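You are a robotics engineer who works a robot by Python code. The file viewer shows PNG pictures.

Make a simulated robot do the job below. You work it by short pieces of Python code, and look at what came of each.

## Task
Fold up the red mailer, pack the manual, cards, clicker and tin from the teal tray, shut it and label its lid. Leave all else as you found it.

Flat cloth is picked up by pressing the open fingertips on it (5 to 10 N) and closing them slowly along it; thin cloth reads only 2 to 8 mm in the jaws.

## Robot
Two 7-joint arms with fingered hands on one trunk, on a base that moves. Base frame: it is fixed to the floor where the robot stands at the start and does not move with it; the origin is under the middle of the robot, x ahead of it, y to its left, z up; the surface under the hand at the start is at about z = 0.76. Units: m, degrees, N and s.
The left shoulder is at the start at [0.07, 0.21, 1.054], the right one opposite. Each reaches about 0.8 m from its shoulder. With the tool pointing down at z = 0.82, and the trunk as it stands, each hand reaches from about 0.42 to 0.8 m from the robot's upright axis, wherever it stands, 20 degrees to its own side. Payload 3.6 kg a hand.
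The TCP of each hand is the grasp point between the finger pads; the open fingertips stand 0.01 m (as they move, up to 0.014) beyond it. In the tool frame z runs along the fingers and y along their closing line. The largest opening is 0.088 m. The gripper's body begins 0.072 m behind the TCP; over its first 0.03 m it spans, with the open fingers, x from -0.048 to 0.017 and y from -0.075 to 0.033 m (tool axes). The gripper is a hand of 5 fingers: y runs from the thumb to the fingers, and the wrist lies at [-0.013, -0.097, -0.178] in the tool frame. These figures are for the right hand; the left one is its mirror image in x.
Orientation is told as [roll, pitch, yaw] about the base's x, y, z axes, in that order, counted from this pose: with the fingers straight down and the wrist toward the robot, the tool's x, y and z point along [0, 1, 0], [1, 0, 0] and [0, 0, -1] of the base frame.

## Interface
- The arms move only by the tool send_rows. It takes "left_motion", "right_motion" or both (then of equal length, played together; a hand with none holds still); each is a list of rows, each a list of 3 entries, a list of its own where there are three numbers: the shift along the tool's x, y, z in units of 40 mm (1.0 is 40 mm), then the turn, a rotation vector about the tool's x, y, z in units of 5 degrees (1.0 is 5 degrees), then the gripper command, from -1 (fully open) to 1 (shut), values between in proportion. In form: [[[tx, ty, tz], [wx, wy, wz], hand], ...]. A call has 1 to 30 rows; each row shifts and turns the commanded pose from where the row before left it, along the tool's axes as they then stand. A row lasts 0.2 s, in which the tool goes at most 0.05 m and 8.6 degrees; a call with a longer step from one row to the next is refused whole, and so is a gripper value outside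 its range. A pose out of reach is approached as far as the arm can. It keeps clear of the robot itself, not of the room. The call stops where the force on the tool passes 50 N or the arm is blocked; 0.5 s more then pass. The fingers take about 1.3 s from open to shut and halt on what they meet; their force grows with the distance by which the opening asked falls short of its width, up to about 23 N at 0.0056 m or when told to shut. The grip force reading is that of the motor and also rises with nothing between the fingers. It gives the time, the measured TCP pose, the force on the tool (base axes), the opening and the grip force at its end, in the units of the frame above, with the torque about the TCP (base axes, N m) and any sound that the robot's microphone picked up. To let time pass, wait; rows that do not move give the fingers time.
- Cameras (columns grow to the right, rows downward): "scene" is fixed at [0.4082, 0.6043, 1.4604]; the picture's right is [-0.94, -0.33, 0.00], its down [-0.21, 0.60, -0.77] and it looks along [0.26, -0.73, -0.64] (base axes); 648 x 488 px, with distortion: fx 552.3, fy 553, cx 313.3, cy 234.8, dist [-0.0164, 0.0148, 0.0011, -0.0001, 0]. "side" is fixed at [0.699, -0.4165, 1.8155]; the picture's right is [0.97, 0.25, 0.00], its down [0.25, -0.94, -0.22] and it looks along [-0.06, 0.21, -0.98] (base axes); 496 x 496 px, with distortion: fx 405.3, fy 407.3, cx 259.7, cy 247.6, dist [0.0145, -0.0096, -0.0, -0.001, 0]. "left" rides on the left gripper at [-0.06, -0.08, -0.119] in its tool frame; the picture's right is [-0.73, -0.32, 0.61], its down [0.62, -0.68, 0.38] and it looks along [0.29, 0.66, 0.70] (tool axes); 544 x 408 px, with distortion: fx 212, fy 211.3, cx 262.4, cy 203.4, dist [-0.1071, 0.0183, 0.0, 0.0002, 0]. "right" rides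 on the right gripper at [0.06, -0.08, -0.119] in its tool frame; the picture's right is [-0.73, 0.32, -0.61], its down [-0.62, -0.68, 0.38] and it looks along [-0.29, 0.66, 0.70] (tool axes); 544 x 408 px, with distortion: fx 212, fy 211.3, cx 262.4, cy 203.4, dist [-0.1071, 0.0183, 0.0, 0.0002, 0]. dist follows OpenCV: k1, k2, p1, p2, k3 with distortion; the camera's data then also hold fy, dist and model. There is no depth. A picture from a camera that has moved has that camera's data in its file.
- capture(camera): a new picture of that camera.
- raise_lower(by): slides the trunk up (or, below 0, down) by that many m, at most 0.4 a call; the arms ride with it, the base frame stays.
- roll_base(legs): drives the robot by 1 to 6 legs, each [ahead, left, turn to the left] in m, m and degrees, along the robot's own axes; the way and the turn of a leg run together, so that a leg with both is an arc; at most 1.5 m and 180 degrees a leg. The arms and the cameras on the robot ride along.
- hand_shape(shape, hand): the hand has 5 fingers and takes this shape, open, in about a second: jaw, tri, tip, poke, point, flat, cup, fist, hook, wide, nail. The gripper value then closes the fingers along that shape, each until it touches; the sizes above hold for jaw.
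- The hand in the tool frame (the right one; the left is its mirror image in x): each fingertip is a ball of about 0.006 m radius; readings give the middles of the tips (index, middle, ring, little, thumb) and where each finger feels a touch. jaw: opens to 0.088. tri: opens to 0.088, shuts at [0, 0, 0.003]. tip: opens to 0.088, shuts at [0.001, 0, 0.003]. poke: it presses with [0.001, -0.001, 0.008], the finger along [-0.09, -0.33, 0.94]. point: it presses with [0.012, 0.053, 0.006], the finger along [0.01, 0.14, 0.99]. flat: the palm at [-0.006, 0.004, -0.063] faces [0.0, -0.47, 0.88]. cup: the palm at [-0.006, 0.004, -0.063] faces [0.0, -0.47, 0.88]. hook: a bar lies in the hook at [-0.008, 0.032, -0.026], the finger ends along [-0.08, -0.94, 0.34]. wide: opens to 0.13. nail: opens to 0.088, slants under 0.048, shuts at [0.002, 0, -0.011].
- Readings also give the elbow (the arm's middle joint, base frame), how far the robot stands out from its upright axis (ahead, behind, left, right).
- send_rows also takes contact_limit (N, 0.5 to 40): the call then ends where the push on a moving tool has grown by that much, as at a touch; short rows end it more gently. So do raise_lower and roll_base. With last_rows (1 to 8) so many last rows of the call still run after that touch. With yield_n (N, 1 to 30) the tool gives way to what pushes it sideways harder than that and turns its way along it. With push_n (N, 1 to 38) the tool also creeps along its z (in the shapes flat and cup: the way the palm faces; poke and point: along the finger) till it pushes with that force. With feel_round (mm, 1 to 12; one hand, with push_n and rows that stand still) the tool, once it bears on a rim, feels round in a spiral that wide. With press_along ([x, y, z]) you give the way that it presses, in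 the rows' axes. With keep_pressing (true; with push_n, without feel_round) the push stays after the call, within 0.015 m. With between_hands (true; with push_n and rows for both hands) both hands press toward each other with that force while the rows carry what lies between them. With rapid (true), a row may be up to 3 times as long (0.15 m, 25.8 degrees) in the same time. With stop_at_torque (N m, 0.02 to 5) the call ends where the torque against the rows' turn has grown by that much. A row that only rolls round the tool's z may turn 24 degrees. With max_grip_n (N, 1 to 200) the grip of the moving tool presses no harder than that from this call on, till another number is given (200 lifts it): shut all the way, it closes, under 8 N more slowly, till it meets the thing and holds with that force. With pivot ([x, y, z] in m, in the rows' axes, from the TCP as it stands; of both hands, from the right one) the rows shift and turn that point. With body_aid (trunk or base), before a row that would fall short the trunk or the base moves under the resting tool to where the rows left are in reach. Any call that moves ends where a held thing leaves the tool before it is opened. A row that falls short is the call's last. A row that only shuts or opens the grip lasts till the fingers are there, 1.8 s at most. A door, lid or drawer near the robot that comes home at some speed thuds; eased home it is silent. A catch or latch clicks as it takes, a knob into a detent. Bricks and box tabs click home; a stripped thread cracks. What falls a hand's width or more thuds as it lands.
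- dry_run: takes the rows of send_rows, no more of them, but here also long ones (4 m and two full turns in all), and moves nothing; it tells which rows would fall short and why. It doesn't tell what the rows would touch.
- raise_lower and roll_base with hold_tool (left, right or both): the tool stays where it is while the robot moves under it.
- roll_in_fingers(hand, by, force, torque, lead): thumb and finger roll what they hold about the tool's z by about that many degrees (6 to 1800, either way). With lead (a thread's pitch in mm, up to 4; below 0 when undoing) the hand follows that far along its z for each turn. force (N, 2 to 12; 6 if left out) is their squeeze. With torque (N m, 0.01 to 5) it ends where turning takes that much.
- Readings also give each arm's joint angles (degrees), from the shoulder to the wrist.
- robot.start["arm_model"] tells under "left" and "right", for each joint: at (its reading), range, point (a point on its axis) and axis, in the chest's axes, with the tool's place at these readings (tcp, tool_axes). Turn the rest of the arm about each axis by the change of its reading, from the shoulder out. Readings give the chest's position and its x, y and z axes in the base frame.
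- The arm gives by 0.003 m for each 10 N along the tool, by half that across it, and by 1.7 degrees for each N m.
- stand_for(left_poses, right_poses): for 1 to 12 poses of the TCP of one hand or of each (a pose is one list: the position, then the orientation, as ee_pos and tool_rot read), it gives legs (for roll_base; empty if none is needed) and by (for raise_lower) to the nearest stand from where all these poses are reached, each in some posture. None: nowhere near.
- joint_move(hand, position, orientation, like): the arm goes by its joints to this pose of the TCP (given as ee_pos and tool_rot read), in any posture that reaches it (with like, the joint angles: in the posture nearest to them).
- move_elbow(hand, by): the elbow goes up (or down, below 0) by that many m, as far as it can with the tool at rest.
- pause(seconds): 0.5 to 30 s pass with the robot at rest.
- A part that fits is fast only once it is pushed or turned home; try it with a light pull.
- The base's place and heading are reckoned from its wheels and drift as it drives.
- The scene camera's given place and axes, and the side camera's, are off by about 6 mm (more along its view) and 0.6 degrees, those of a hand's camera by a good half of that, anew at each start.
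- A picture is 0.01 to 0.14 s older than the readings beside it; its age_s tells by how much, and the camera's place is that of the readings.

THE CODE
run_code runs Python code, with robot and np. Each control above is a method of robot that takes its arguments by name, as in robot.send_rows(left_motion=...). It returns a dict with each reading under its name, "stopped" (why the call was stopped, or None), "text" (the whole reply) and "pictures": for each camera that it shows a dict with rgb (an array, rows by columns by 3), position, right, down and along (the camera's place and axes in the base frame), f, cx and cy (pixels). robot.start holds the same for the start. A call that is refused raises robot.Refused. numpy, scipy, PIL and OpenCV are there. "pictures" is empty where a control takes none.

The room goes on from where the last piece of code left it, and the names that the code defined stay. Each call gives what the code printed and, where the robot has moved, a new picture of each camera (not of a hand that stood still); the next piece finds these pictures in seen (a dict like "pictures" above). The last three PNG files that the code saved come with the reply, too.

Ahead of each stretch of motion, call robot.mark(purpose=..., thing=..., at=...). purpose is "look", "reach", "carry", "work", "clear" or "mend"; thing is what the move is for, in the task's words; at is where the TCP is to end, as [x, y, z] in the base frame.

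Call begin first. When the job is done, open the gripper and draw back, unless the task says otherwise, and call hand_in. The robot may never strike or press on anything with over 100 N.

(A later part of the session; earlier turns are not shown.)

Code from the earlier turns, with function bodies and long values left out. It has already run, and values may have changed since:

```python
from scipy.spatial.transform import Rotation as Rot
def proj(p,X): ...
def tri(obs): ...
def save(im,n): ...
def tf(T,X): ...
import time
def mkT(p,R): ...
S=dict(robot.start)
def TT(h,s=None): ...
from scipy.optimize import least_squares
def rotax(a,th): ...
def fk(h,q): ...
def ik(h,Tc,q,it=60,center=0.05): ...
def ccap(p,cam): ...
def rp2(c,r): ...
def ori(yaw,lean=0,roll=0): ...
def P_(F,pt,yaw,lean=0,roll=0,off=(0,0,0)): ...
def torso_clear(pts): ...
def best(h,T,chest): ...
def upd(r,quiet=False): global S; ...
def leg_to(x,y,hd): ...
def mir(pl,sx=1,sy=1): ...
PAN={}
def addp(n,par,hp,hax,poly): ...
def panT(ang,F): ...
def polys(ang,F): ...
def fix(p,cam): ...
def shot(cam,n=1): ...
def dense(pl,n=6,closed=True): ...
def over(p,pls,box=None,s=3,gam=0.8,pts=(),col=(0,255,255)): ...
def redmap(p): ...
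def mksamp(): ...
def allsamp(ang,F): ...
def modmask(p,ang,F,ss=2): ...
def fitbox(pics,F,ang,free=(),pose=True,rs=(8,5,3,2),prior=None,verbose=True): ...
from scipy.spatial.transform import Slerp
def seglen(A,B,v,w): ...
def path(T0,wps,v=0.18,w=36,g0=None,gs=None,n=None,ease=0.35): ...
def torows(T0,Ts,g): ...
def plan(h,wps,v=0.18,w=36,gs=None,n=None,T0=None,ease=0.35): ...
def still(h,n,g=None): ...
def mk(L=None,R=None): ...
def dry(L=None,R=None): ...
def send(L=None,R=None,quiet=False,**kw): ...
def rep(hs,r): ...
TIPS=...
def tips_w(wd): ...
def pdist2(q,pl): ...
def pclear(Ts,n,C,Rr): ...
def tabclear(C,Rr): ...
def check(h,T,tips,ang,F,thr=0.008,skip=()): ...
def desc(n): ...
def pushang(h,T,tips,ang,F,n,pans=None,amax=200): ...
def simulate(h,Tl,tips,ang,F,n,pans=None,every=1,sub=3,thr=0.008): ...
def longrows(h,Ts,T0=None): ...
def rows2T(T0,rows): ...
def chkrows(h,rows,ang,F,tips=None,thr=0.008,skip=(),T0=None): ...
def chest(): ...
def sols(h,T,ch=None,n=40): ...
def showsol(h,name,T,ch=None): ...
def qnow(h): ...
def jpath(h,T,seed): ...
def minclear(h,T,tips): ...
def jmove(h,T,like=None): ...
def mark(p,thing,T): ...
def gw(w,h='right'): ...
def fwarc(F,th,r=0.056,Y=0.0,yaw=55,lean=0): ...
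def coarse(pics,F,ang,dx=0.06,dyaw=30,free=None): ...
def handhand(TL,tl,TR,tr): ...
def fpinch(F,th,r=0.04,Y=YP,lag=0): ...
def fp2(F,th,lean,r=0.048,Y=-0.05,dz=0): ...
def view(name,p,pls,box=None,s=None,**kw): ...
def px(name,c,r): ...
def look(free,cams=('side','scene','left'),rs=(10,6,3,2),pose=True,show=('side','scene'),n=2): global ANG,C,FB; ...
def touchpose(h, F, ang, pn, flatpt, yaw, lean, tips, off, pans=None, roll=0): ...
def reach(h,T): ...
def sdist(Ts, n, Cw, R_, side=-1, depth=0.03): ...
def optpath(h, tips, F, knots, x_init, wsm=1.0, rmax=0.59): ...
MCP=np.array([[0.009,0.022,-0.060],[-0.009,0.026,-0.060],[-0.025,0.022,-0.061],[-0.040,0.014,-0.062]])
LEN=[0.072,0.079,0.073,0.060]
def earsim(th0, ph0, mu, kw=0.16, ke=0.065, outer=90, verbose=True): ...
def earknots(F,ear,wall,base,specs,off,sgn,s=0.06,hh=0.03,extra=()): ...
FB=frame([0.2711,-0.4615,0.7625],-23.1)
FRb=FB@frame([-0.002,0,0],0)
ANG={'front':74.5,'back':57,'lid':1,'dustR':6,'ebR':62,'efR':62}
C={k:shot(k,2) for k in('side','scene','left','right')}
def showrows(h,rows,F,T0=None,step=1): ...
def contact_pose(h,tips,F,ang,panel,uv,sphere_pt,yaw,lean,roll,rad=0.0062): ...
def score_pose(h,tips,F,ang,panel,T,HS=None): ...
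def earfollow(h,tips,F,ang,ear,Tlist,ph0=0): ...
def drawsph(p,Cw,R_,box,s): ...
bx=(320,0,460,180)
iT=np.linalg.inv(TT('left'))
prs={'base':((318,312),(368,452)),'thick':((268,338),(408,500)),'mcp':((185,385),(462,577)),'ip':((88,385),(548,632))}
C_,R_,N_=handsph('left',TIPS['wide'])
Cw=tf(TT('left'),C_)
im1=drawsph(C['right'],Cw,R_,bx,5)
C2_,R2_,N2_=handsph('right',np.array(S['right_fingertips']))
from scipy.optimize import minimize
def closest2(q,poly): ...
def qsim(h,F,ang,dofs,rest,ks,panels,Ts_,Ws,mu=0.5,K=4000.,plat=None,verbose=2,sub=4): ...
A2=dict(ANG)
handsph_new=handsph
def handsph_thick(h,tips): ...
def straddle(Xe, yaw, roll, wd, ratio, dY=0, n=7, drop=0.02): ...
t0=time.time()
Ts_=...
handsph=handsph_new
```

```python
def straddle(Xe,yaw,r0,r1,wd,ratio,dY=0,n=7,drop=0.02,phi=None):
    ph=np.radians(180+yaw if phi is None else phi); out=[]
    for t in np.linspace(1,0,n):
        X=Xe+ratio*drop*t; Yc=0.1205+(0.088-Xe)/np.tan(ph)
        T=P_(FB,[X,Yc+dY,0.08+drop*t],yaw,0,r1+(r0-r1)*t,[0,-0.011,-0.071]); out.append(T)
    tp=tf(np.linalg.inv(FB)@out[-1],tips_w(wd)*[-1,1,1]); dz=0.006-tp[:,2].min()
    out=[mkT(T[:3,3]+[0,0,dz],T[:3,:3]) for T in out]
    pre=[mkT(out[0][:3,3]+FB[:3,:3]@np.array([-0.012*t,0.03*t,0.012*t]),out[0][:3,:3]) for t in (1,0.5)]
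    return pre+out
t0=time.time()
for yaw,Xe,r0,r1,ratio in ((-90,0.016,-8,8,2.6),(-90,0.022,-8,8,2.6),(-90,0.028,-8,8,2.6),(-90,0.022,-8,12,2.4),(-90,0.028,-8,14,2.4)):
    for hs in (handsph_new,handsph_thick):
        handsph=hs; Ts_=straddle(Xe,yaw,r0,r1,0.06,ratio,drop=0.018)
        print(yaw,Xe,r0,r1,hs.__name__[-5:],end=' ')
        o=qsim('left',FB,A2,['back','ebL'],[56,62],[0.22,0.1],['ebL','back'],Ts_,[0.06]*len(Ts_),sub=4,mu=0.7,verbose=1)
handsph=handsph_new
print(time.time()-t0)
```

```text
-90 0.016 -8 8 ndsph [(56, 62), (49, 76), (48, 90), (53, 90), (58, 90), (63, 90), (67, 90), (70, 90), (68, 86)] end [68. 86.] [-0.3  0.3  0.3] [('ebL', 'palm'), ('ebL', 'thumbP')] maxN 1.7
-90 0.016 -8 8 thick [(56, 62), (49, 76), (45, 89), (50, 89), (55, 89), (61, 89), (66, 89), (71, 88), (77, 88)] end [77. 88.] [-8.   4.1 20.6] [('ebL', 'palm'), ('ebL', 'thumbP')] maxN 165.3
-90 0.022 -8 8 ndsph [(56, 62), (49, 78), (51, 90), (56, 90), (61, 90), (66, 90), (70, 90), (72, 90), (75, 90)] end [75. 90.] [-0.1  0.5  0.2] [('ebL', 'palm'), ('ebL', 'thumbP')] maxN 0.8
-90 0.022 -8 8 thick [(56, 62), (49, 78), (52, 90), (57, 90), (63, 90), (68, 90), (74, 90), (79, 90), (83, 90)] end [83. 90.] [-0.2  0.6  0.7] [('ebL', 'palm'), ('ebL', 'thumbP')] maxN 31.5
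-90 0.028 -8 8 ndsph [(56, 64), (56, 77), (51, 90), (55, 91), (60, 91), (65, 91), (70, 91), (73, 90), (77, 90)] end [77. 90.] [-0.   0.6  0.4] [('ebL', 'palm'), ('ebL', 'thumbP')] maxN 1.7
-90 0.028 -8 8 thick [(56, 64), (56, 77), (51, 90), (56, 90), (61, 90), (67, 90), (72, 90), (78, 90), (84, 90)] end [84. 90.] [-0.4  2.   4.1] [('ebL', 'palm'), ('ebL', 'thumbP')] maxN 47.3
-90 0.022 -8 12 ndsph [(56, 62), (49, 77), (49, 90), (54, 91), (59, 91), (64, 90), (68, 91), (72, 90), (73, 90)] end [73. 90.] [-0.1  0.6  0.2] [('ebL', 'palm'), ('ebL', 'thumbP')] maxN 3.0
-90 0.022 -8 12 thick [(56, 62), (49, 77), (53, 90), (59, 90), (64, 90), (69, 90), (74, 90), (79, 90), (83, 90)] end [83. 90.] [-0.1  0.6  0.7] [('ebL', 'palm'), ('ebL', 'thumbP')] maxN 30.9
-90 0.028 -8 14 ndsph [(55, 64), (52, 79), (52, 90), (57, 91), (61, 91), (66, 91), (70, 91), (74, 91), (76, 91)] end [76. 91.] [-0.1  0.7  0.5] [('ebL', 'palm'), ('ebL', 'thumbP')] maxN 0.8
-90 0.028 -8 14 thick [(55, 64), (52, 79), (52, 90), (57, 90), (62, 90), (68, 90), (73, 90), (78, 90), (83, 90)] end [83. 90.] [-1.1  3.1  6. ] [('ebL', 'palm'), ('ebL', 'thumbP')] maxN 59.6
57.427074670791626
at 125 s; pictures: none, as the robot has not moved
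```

```python
def earpose(th,ph,s,e,roll,ear='ebL',yaw=None):
    a=dict(ANG); a['back']=th; a[ear]=ph
    p=tf(np.linalg.inv(FB)@panT(a,FB)[ear],[0.0818+s,0.1205+e,-0.00125])
    return P_(FB,p,ph-180 if yaw is None else yaw,0,roll,[0,0,0.003])
TP=earpose(56,90,0.0095,0.05,-12)
print((np.linalg.inv(FB)@TP)[:3,3].round(4),(np.linalg.inv(FB)@TT('left'))[:3,3].round(4))
wps=[P_(FB,[0.022,0.156,0.066],-68),P_(FB,[0.033,0.156,0.098],-82,0,-3),P_(FB,[0.041,0.147,0.103],-92,0,-6),P_(FB,[0.045,0.143,0.075],-96,0,-10),P_(FB,[0.046,0.134,0.042],-94,0,-12),TP]
ws=[0.105,0.075,0.06,0.052,0.04,0.016]
L1=plan('left',wps,v=[0.1,0.12,0.08,0.11,0.09,0.05],w=36,gs=[gw(x,'left') for x in ws])
showrows('left',L1,FB); A2=dict(ANG); A2.update(back=56,ebL=62); chkrows('left',L1,A2,FB)
for T,r in zip(rows2T(TT('left'),L1),L1): print(handhand(T,tips_w((1-r[2])*0.065),TT('right'),tips_w(0.06))[0],end=' ')
arc=[earpose(th,90,0.0095,0.05,np.interp(th,[56,89],[-12,6])) for th in (56,64,72,80,85,89)]
for th,T in zip((56,64,72,80,85,89),arc):
    a=dict(A2); a.update(back=th,ebL=90); print(th,(np.linalg.inv(FB)@T)[:3,3].round(4),check('left',T,tips_w(0.003),a,FB,0.012),check('right',TT('right'),tips_w(0.06),a,FRb,0.015,skip=('base',)))
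dry(L1+plan('left',arc[1:],T0=TP,v=0.04,w=15))
```

```text
[0.0463 0.1208 0.0378] [0.0144 0.1463 0.0438]
0 tcp [0.015 0.148 0.047] mid [0.061 0.095 0.057] th [-0.021  0.207  0.059] [  0.   0. -57.] 0.126 reach 0.430
1 tcp [0.019 0.153 0.056] mid [0.056 0.1   0.062] th [-0.01   0.21   0.064] [  0.   0. -63.] 0.115 reach 0.439
2 tcp [0.023 0.156 0.069] mid [0.051 0.106 0.071] th [0.004 0.21  0.073] [ -0.   0. -70.] 0.102 reach 0.450
3 tcp [0.029 0.157 0.088] mid [0.049 0.111 0.084] th [0.017 0.205 0.087] [ -2.   0. -76.] 0.087 reach 0.465
4 tcp [0.034 0.155 0.099] mid [0.048 0.114 0.095] th [0.029 0.198 0.098] [ -3.   0. -83.] 0.073 reach 0.482
5 tcp [0.039 0.149 0.103] mid [0.048 0.111 0.099] th [0.039 0.187 0.101] [ -5.   0. -90.] 0.063 reach 0.501
6 tcp [0.043 0.145 0.092] mid [0.049 0.11  0.088] th [0.045 0.179 0.091] [ -8.   0. -94.] 0.056 reach 0.522
7 tcp [0.045 0.142 0.069] mid [0.051 0.11  0.064] th [0.048 0.173 0.067] [-10.  -0. -96.] 0.05 reach 0.540
8 tcp [0.046 0.138 0.049] mid [0.052 0.109 0.044] th [0.048 0.166 0.047] [-11.  -0. -95.] 0.044 reach 0.548
9 tcp [0.046 0.132 0.04 ] mid [0.053 0.108 0.036] th [0.047 0.155 0.038] [-12.   0. -93.] 0.034 reach 0.550
10 tcp [0.046 0.124 0.038] mid [0.054 0.107 0.033] th [0.046 0.141 0.035] [-12.   0. -91.] 0.021 reach 0.547
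11 tcp [0.046 0.121 0.038] mid [0.054 0.107 0.033] th [0.046 0.136 0.035] [-12.   0. -90.] 0.016 reach 0.546
  chk left 7 {'ebL': ('thumb', 7)}
  chk left 8 {'ebL': ('thumbP', -3)}
  chk left 9 {'ebL': ('thumb', -8)}
  chk left 10 {'ebL': ('thumb', -2)}
  chk left 11 {'ebL': ('thumb', 3)}
81 87 94 103 111 112 108 98 89 84 81 80 56 [0.0463 0.1208 0.0378] {'ebL': ('index', 0)} {'table': ('middle', 2)}
64 [0.0414 0.1208 0.0324] {'ebL': ('index', 0)} {'table': ('middle', 2)}
72 [0.0374 0.1207 0.0265] {'back': ('little', 11), 'ebL': ('index', 0)} {'table': ('middle', 2)}
80 [0.0342 0.1208 0.02  ] {'base': ('index', 11), 'back': ('little', 10), 'ebL': ('index', 0), 'outL': ('thumb', 11)} {'table': ('middle', 2)}
85 [0.0326 0.1207 0.0158] {'base': ('index', 6), 'back': ('little', 9), 'lid': ('littleP', 11), 'ebL': ('index', 0), 'outL': ('thumb', 7), 'table': ('index', 8)} {'table': ('middle', 2)}
89 [0.0317 0.1208 0.0124] {'base': ('index', 3), 'back': ('littleP', 8), 'lid': ('littleP', 9), 'ebL': ('index', 0), 'dustL': ('littleP', 10), 'outL': ('thumb', 3), 'table': ('index', 5)} {'table': ('middle', 2)}
DRY 20 0 every row is in reach
left fingertips at the last pose, as now bent (base frame): [[0.314, -0.424, 0.786], [0.327, -0.431, 0.786], [0.34, -0.437, 0.79], [0.354, -0.437, 0.811], [0.374, -0.297, 0.786]]
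at 125 s; pictures: scene, side
```

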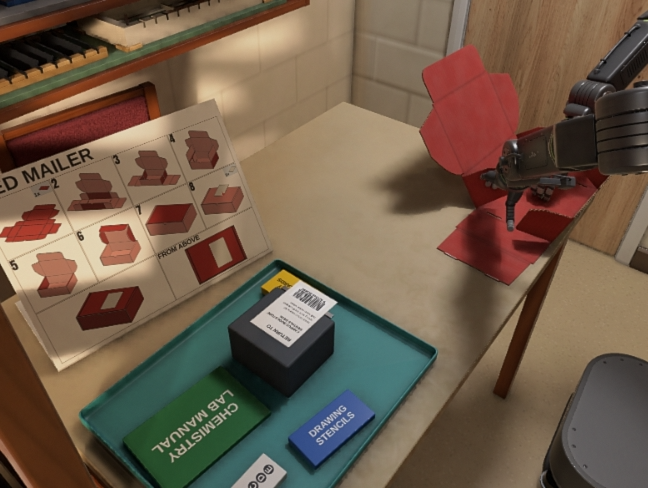

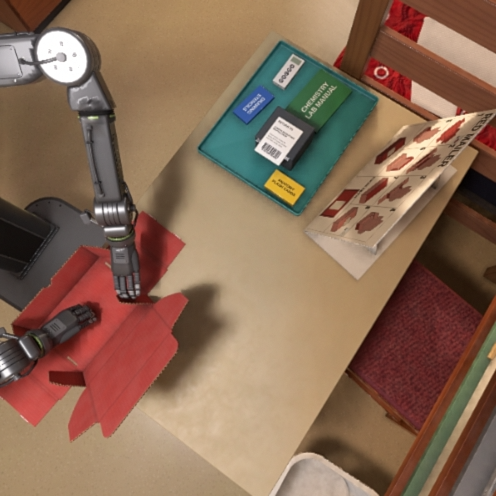

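```python
wps=[P_(FB,[0.022,0.16,0.068],-68),P_(FB,[0.032,0.162,0.105],-82,0,-2),P_(FB,[0.040,0.152,0.116],-91,0,-4),P_(FB,[0.045,0.145,0.085],-96,0,-9),P_(FB,[0.046,0.137,0.044],-94,0,-12),TP]
ws=[0.105,0.075,0.06,0.056,0.044,0.018]
L1=plan('left',wps,v=[0.1,0.12,0.07,0.11,0.1,0.05],w=36,gs=[gw(x,'left') for x in ws])
chkrows('left',L1,A2,FB); 
mark('reach','left back ear of the red mailer',TP)
r=send(L1)
ANG.update(back=56,ebL=80)
look(['back','ebL'],pose=False,cams=('side','scene','left','right'),show=())
tp=tf(TT('left'),np.array(S['left_fingertips']))
pl=polys(ANG,FB); sub=[pl['ebL'],pl['back'],pl['outL']]
view('a',C['left'],sub,pts=tp); view('b',C['scene'],sub,pts=tp); view('c',C['right'],[pl['ebL'],pl['efL']],pts=tp)
print(tf(np.linalg.inv(panT(ANG,FB)['ebL']),tp).round(4))
```

```text
chk left 8 {'ebL': ('thumb', 5)}
  chk left 9 {'ebL': ('thumbP', -4)}
  chk left 10 {'ebL': ('thumb', -8)}
  chk left 11 {'ebL': ('thumb', -2)}
  chk left 12 {'ebL': ('thumb', 2)}
t 128.5 stopped None
   left_ee_pos: [0.3605, -0.3684, 0.7995]
   left_tool_rot: [-12.1, 0.0, -112.9]
   left_force: [0.8, 0.5, -0.5]
   left_torque: [0.02, -0.01, -0.01]
   left_width: 0.0178
   left_grasp_force: 0.0
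   left_touch: [[-0.0053, 0.006, 0.0012], -, -, -, [-0.0011, 0.0033, -0.0018]]
   left_joint angles: [75.0, 28.1, -104.4, 61.3, 131.4, -62.6, -77.1]
   right_force: [-0.9, 0.7, 24.6]
   left joints allow a turn about the tool's z of: [20.0, -50.0]
fit n [182, 233, 89, 67] mad 0.62 pos [ 0.2711 -0.4615  0.7625] yaw -23.10 {'front': 71.7, 'back': 51.1, 'lid': 1.0, 'dustR': 6.0, 'ebR': 64.0, 'efR': 64.0, 'efL': 62.3, 'ebL': 64.3}
[[0.0856 0.1658 0.0336]
 [0.0915 0.1538 0.0289]
 [0.0987 0.1432 0.0238]
 [0.1139 0.1354 0.023 ]
 [0.0899 0.1699 0.0204]]
at 129 s; pictures: scene, left, side, a.png, b.png, c.png
```

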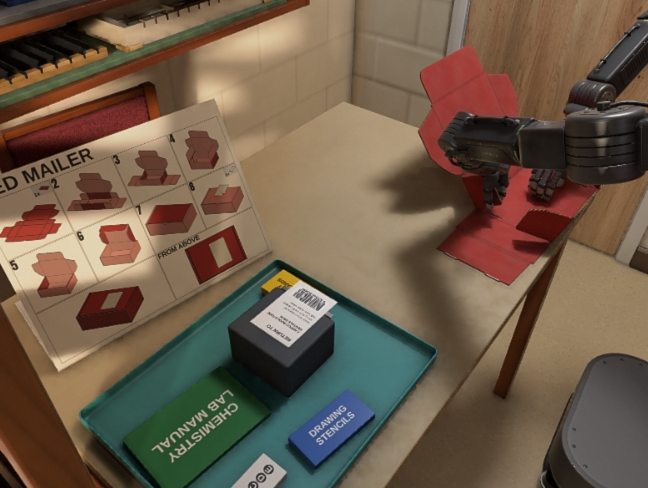

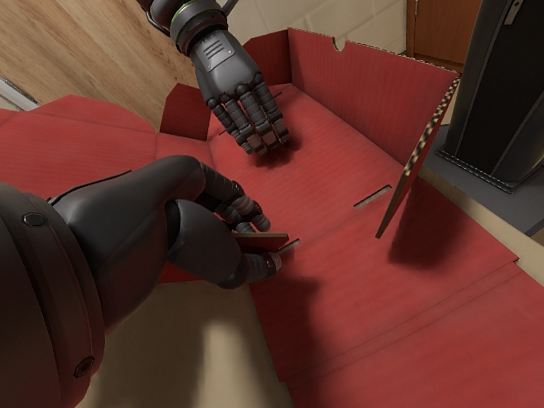

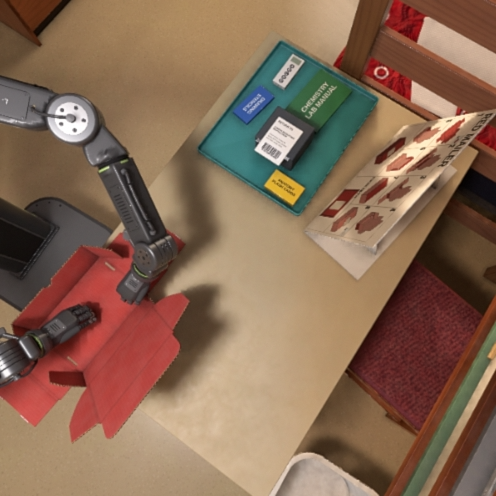

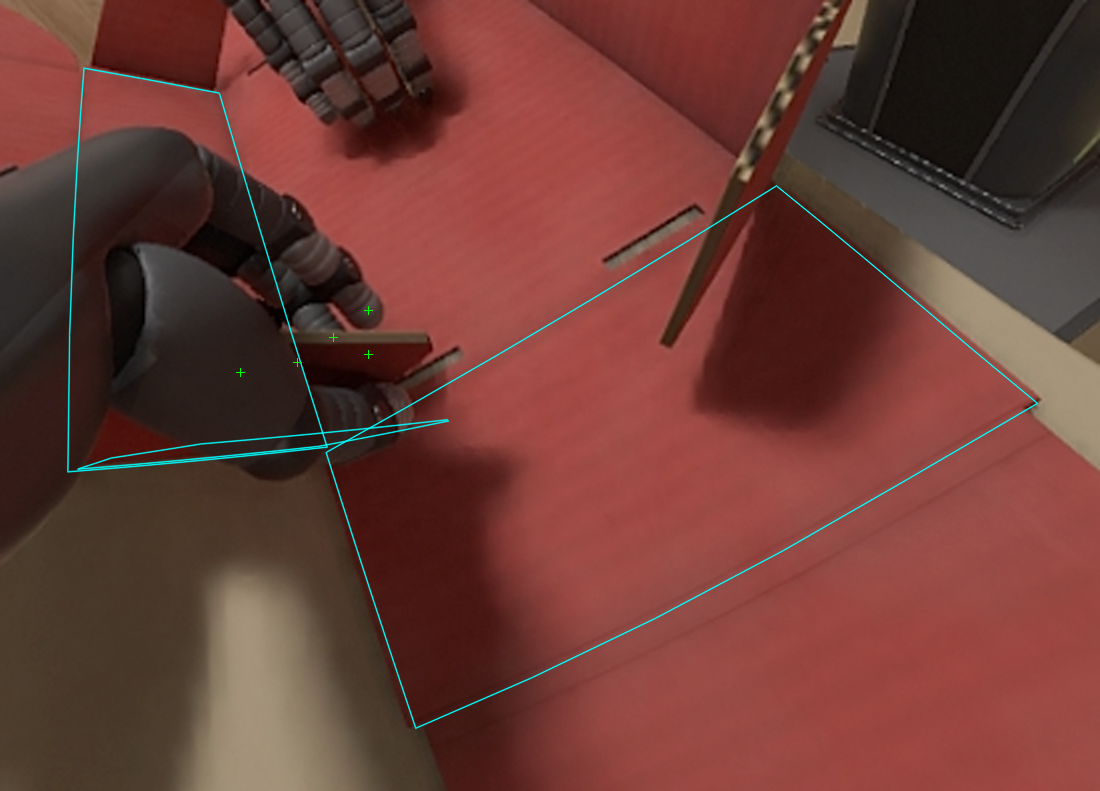

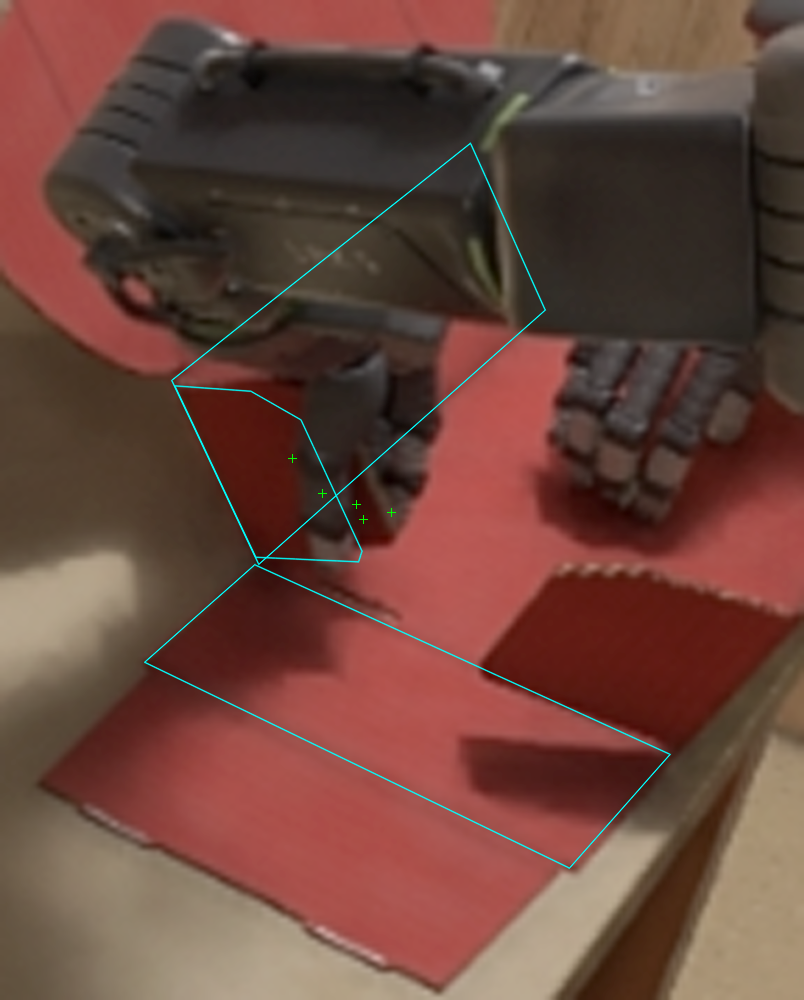

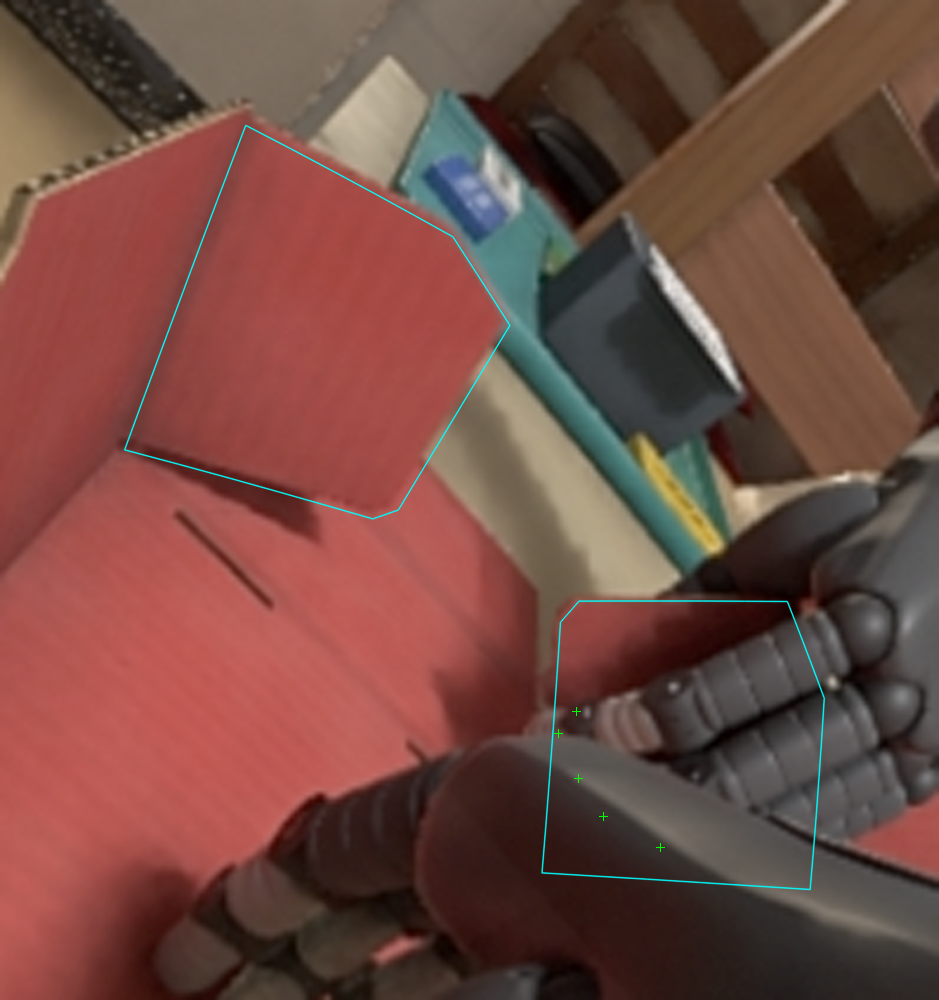

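```python
print(S['left_fingertips'],S['left_width'],S['left_grasp_force'])
view('a',C['left'],[],box=(200,190,320,310),pts=tp)
view('b',C['scene'],[],box=(465,160,530,225),pts=tp)
for ph in (80,90,100):
    a=dict(ANG); a['ebL']=ph; print(ph,proj(C['left'],polys(a,FB)['ebL']).round(0).tolist())
```

```text
[[-0.0049, 0.0117, 0.001], [0.0092, 0.0128, 0.0016], [0.023, 0.0128, 0.0004], [0.0364, 0.0155, -0.0098], [-0.0011, -0.0019, -0.0019]] 0.0178 0.0
80 [[245.0, 276.0], [286.0, 236.0], [285.0, 231.0], [197.0, 231.0], [166.0, 254.0], [154.0, 284.0]]
90 [[245.0, 276.0], [280.0, 220.0], [278.0, 214.0], [195.0, 211.0], [166.0, 240.0], [154.0, 284.0]]
100 [[245.0, 276.0], [272.0, 209.0], [270.0, 202.0], [192.0, 196.0], [165.0, 229.0], [154.0, 284.0]]
at 129 s; pictures: a.png, b.png
```

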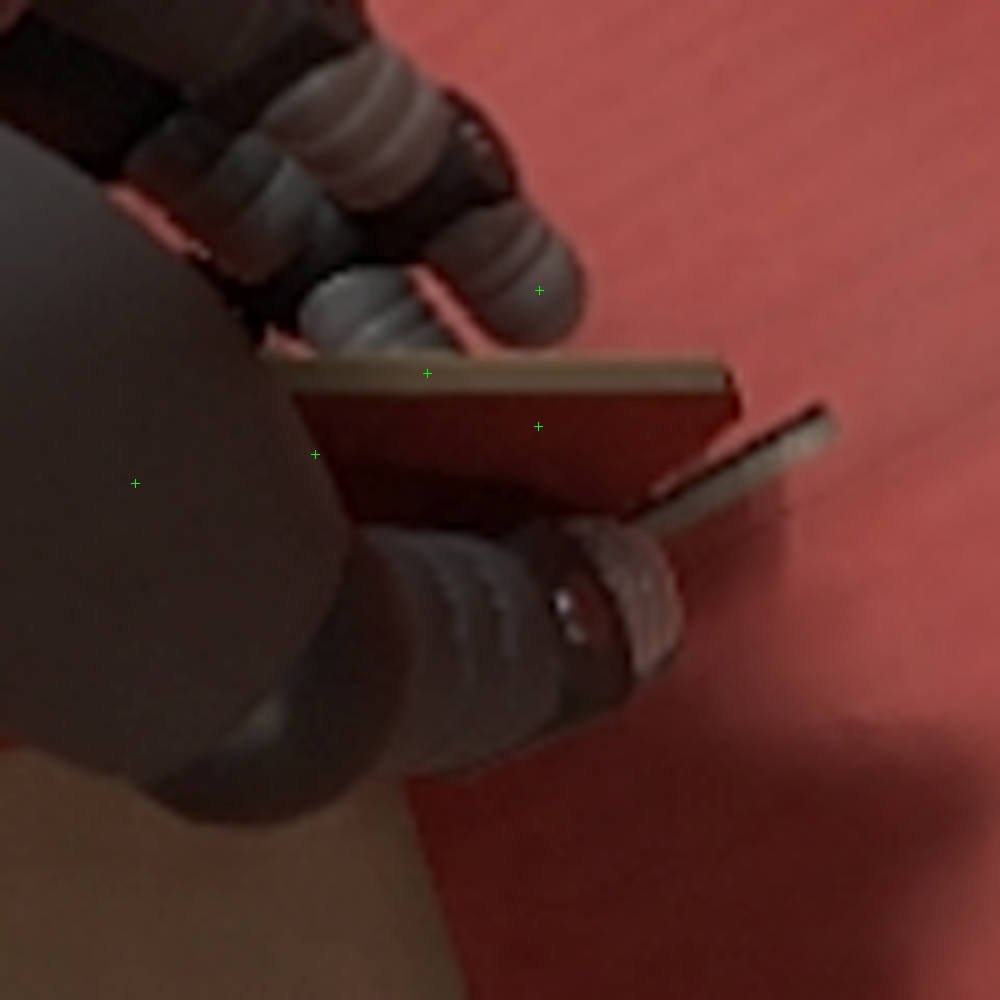

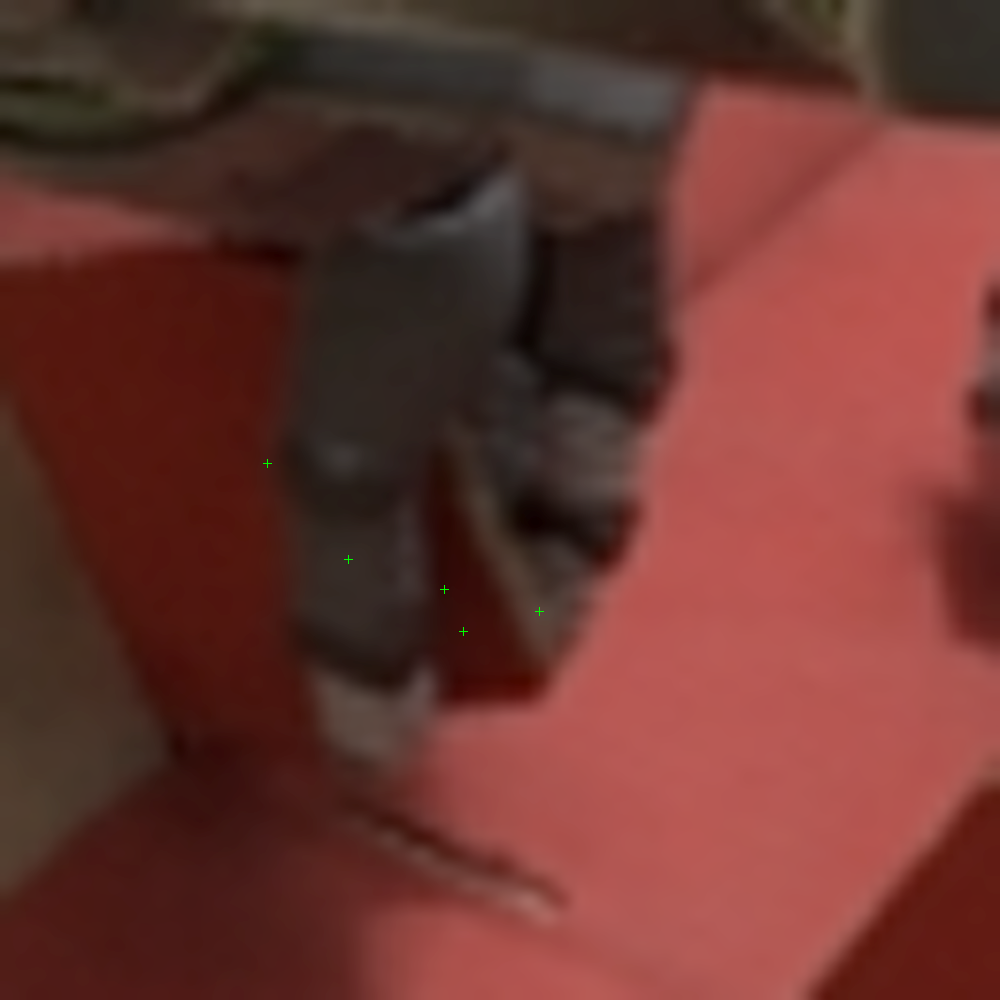

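```python
T0=TT('left'); up=FB[:3,:3]@np.array([np.cos(np.radians(54)),0,np.sin(np.radians(54))])
T1=mkT(T0[:3,3]+up*0.007+FB[:3,:3]@[0,0.003,0],T0[:3,:3])
mark('mend','left back ear of the red mailer',T1)
rows=still('left',1,gw(0.044,'left'))+torows(T0,[mkT((T0[:3,3]+T1[:3,3])/2,T0[:3,:3]),T1],gw(0.044,'left'))+still('left',1,1.0)
r=send(rows,max_grip_n=10)
print(S['left_fingertips'])
ANG.update(back=54,ebL=88)
look(['back'],pose=False,cams=('side','scene','left','right'),show=())
tp=tf(TT('left'),np.array(S['left_fingertips']))
pl=polys(ANG,FB)
view('a',C['left'],[pl['ebL']],box=(180,170,330,310),pts=tp)
view('b',C['scene'],[pl['ebL']],box=(455,155,530,225),pts=tp)
print(tf(np.linalg.inv(panT(ANG,FB)['ebL']),tp).round(4))
```

```text
t 133.5 stopped None
   left_ee_pos: [0.3641, -0.3679, 0.8061]
   left_tool_rot: [-11.9, 0.0, -113.2]
   left_force: [-1.9, -2.0, 1.3]
   left_torque: [-0.01, 0.0, -0.2]
   left_width: 0.0056
   left_grasp_force: 10.2
   left_touch: [[-0.0033, -0.0062, 0.0017], [0.0102, -0.003, 0.0022], [0.024, -0.0002, 0.0006], [0.0367, 0.0007, -0.01], [-0.001, -0.0073, 0.0003]]
   left_joint angles: [75.4, 28.0, -103.9, 60.4, 131.5, -63.9, -77.5]
   right_force: [-0.9, 1.9, 22.6]
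   left joints allow a turn about the tool's z of: [20.0, -50.0]
[[-0.004, -0.0021, 0.0025], [0.0088, 0.002, 0.0015], [0.0243, 0.0035, 0.0007], [0.0358, 0.0046, -0.0105], [-0.0005, -0.0134, 0.0003]]
fit n [184, 233, 75, 69] mad 0.64 pos [ 0.2711 -0.4615  0.7625] yaw -23.10 {'front': 71.7, 'back': 49.8, 'lid': 1.0, 'dustR': 6.0, 'ebR': 64.0, 'efR': 64.0, 'efL': 62.3, 'ebL': 88.0}
[[ 0.0904  0.1769 -0.0032]
 [ 0.0974  0.166   0.0005]
 [ 0.1055  0.1527  0.0016]
 [ 0.1208  0.1479  0.0025]
 [ 0.094   0.1753 -0.0146]]
at 134 s; pictures: scene, left, side, a.png, b.png
```

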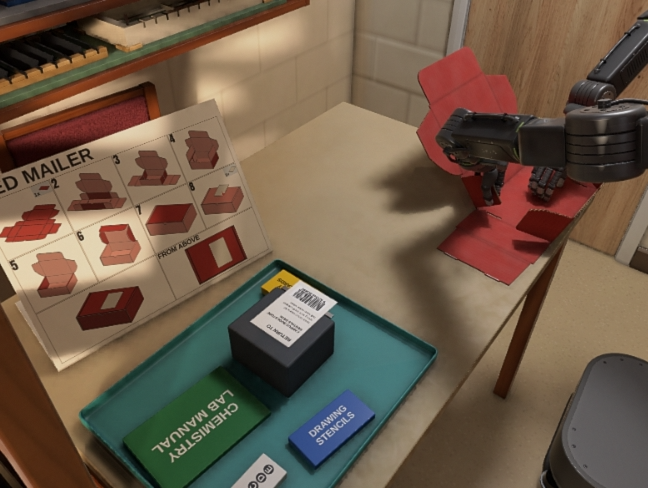

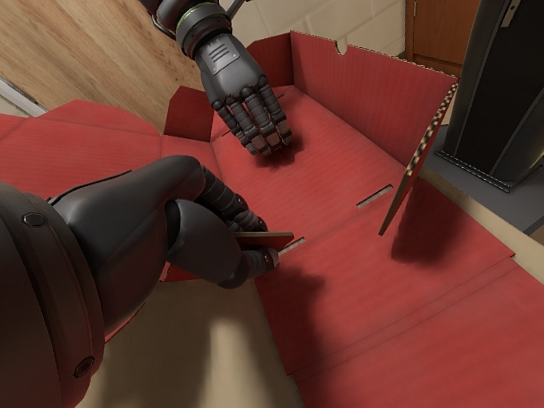

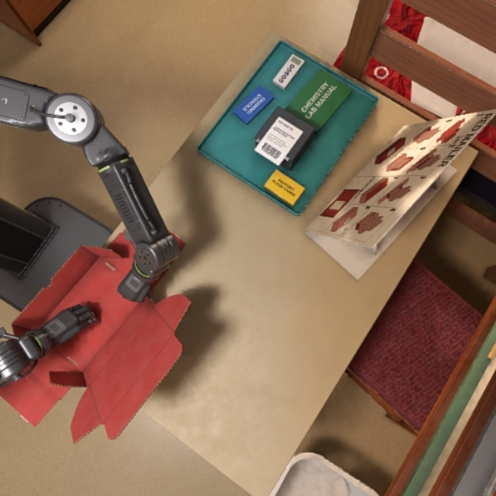

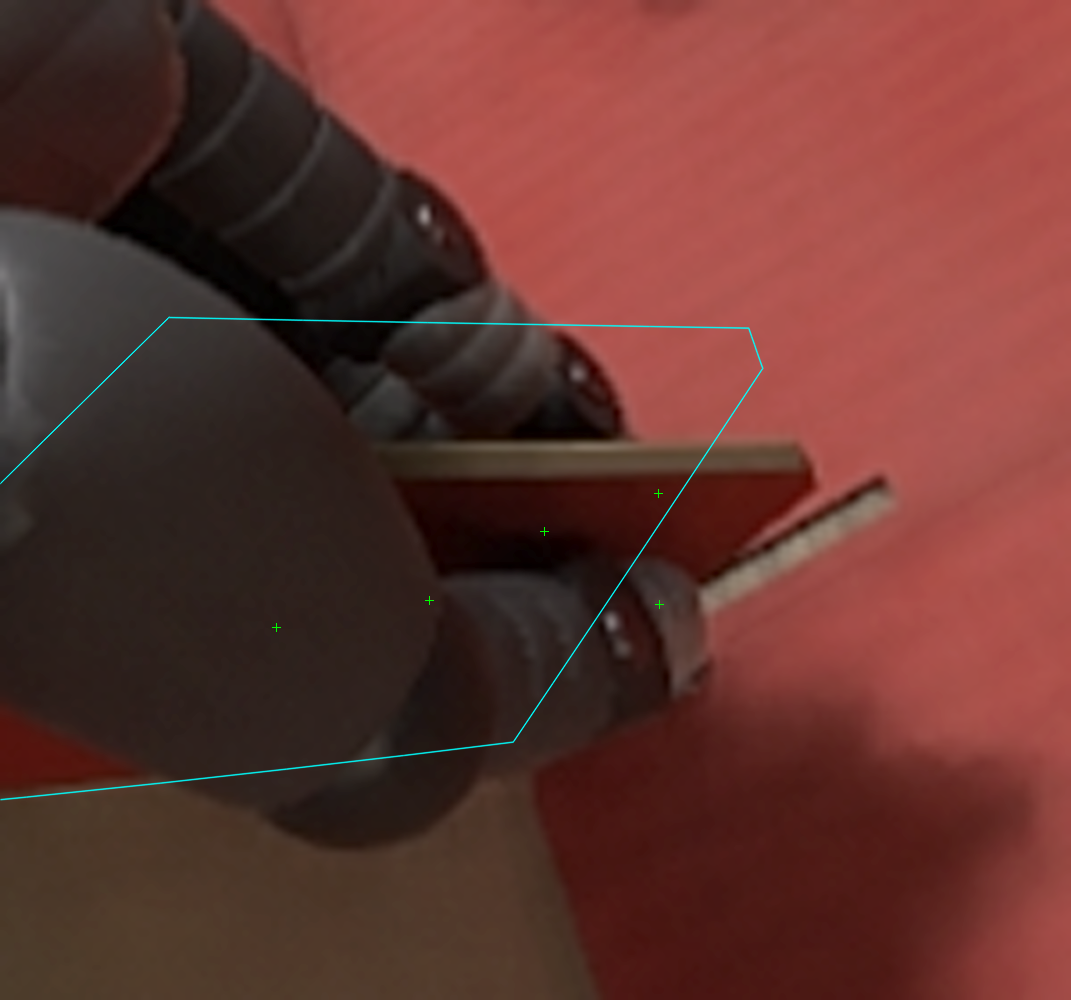

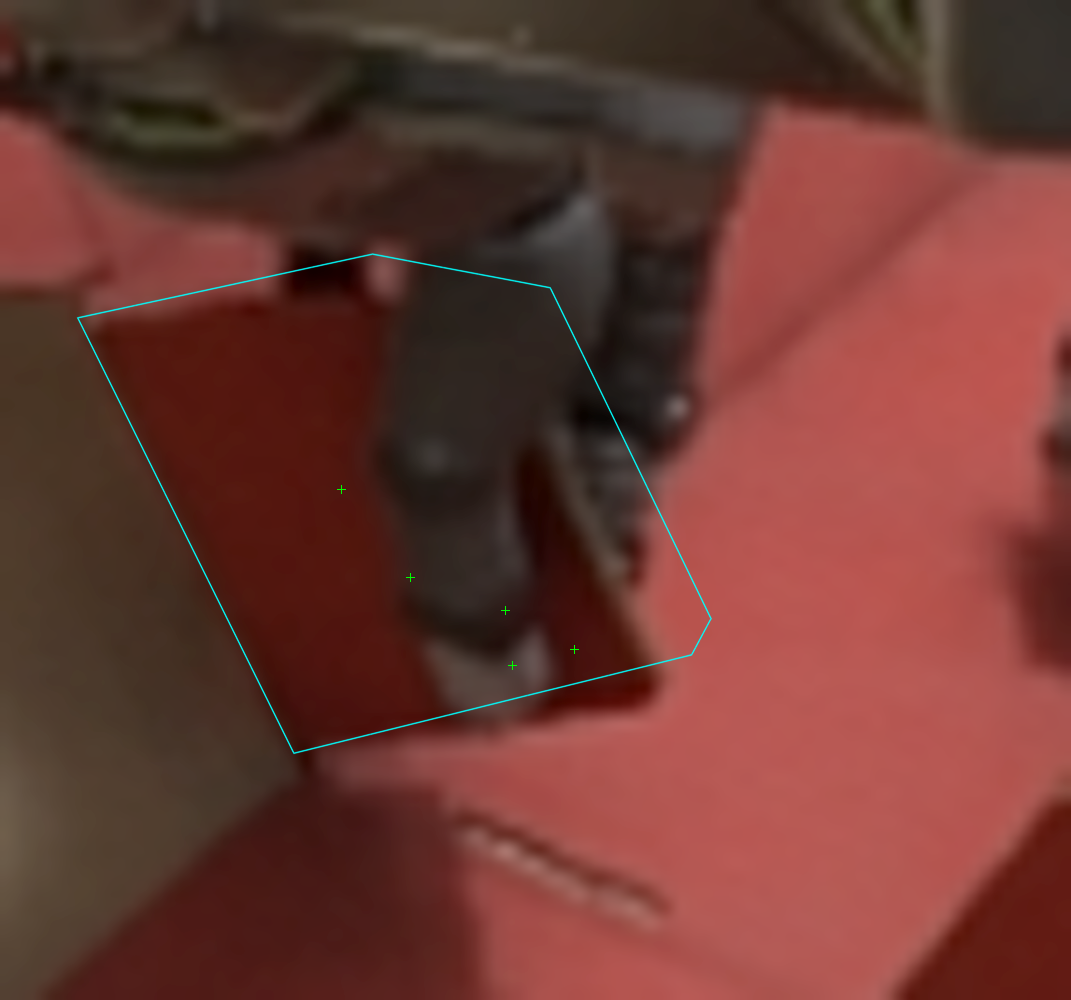

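```python
pin=np.array([0.0,-0.0072,0.001])
Pb=tf(np.linalg.inv(FB)@TT('left'),pin); print(Pb)
def earfit(Pb,th):
    so=least_squares(lambda x: tf(np.linalg.inv(FB)@panT({**ANG,'back':th,'ebL':x[2]*100},FB)['ebL'],[0.0818+x[0],0.1205+x[1],-0.00125])-Pb,[0.01,0.05,0.8]); return so.x
s_,e_,ph_=earfit(Pb,50); print(s_,e_,ph_*100)
def earpose2(th,ph,yaw,roll):
    p=tf(np.linalg.inv(FB)@panT({**ANG,'back':th,'ebL':ph},FB)['ebL'],[0.0818+s_,0.1205+e_,-0.00125]); return P_(FB,p,yaw,0,roll,pin)
ths=(58,66,74,82,87,90)
arc=[earpose2(th,np.interp(th,[50,90],[ph_*100,88]),np.interp(th,[50,90],[-90,-83]),np.interp(th,[50,90],[-12,6])) for th in ths]
tips_now=np.array(S['left_fingertips'])*[-1,1,1]
for th,T in zip(ths,arc):
    a=dict(ANG); a.update(back=th,ebL=np.interp(th,[50,90],[ph_*100,88])); print(th,(np.linalg.inv(FB)@T)[:3,3].round(4),check('left',T,tips_now,a,FB,0.012))
L1=plan('left',arc,v=0.035,w=15); print(len(L1))
mark('work','back wall of the red mailer',arc[-1])
r=send(L1)
print(S['left_fingertips'])
ANG.update(back=88,ebL=88)
look(['back','lid','dustR','ebR'],pose=False,cams=('side','scene','left','right'),show=('side','scene','left'))
```

```text
[0.0486 0.1298 0.0426]
0.012092812320693494 0.054250873254841195 80.41163725873311
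58 [0.043  0.1212 0.0387] {'ebL': ('thumbP', -3)}
66 [0.0379 0.1198 0.033 ] {'ebL': ('thumbP', -2)}
74 [0.0338 0.1183 0.0265] {'ebL': ('index', -2)}
82 [0.0305 0.1169 0.0195] {'base': ('index', 11), 'ebL': ('index', -2), 'outL': ('index', 11)}
87 [0.0291 0.116  0.0149] {'base': ('index', 6), 'back': ('littleP', 10), 'lid': ('littleP', 12), 'ebL': ('index', -2), 'outL': ('index', 7), 'table': ('index', 8)}
90 [0.0284 0.1155 0.0121] {'base': ('index', 3), 'back': ('littleP', 8), 'lid': ('littleP', 10), 'ebL': ('thumbP', -2), 'dustL': ('littleP', 11), 'outL': ('index', 4), 'table': ('index', 5)}
9
t 135.9 stopped None
   left_ee_pos: [0.3435, -0.3666, 0.7758]
   left_tool_rot: [6.2, -0.1, -106.3]
   left_force: [-3.6, -1.9, 5.2]
   left_torque: [0.01, -0.13, -0.16]
   left_width: 0.0022
   left_grasp_force: 10.2
   left_touch: [[-0.0039, -0.0057, 0.0017], [0.0104, -0.004, 0.0012], [0.0243, -0.0012, 0.001], [0.036, 0.0026, -0.0099], [-0.001, -0.0093, 0.0028]]
   left_joint angles: [76.1, 39.4, -111.1, 86.4, 115.6, -31.3, -66.6]
   right_force: [0.6, 1.2, 23.7]
   left joints allow a turn about the tool's z of: [130.0, -10.0]
[[-0.0053, -0.0029, 0.0022], [0.0098, 0.001, 0.0013], [0.0235, 0.0039, 0.0011], [0.0358, 0.0046, -0.0105], [0.0004, -0.0132, 0.0018]]
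fit n [173, 218, 53, 56] mad 0.39 pos [ 0.2711 -0.4615  0.7625] yaw -23.10 {'front': 71.7, 'back': 90.6, 'lid': -0.9, 'dustR': 4.0, 'ebR': 79.2, 'efR': 64.0, 'efL': 62.3, 'ebL': 88.0}
at 136 s; pictures: scene, left, side, a.png, b.png, c.png
```

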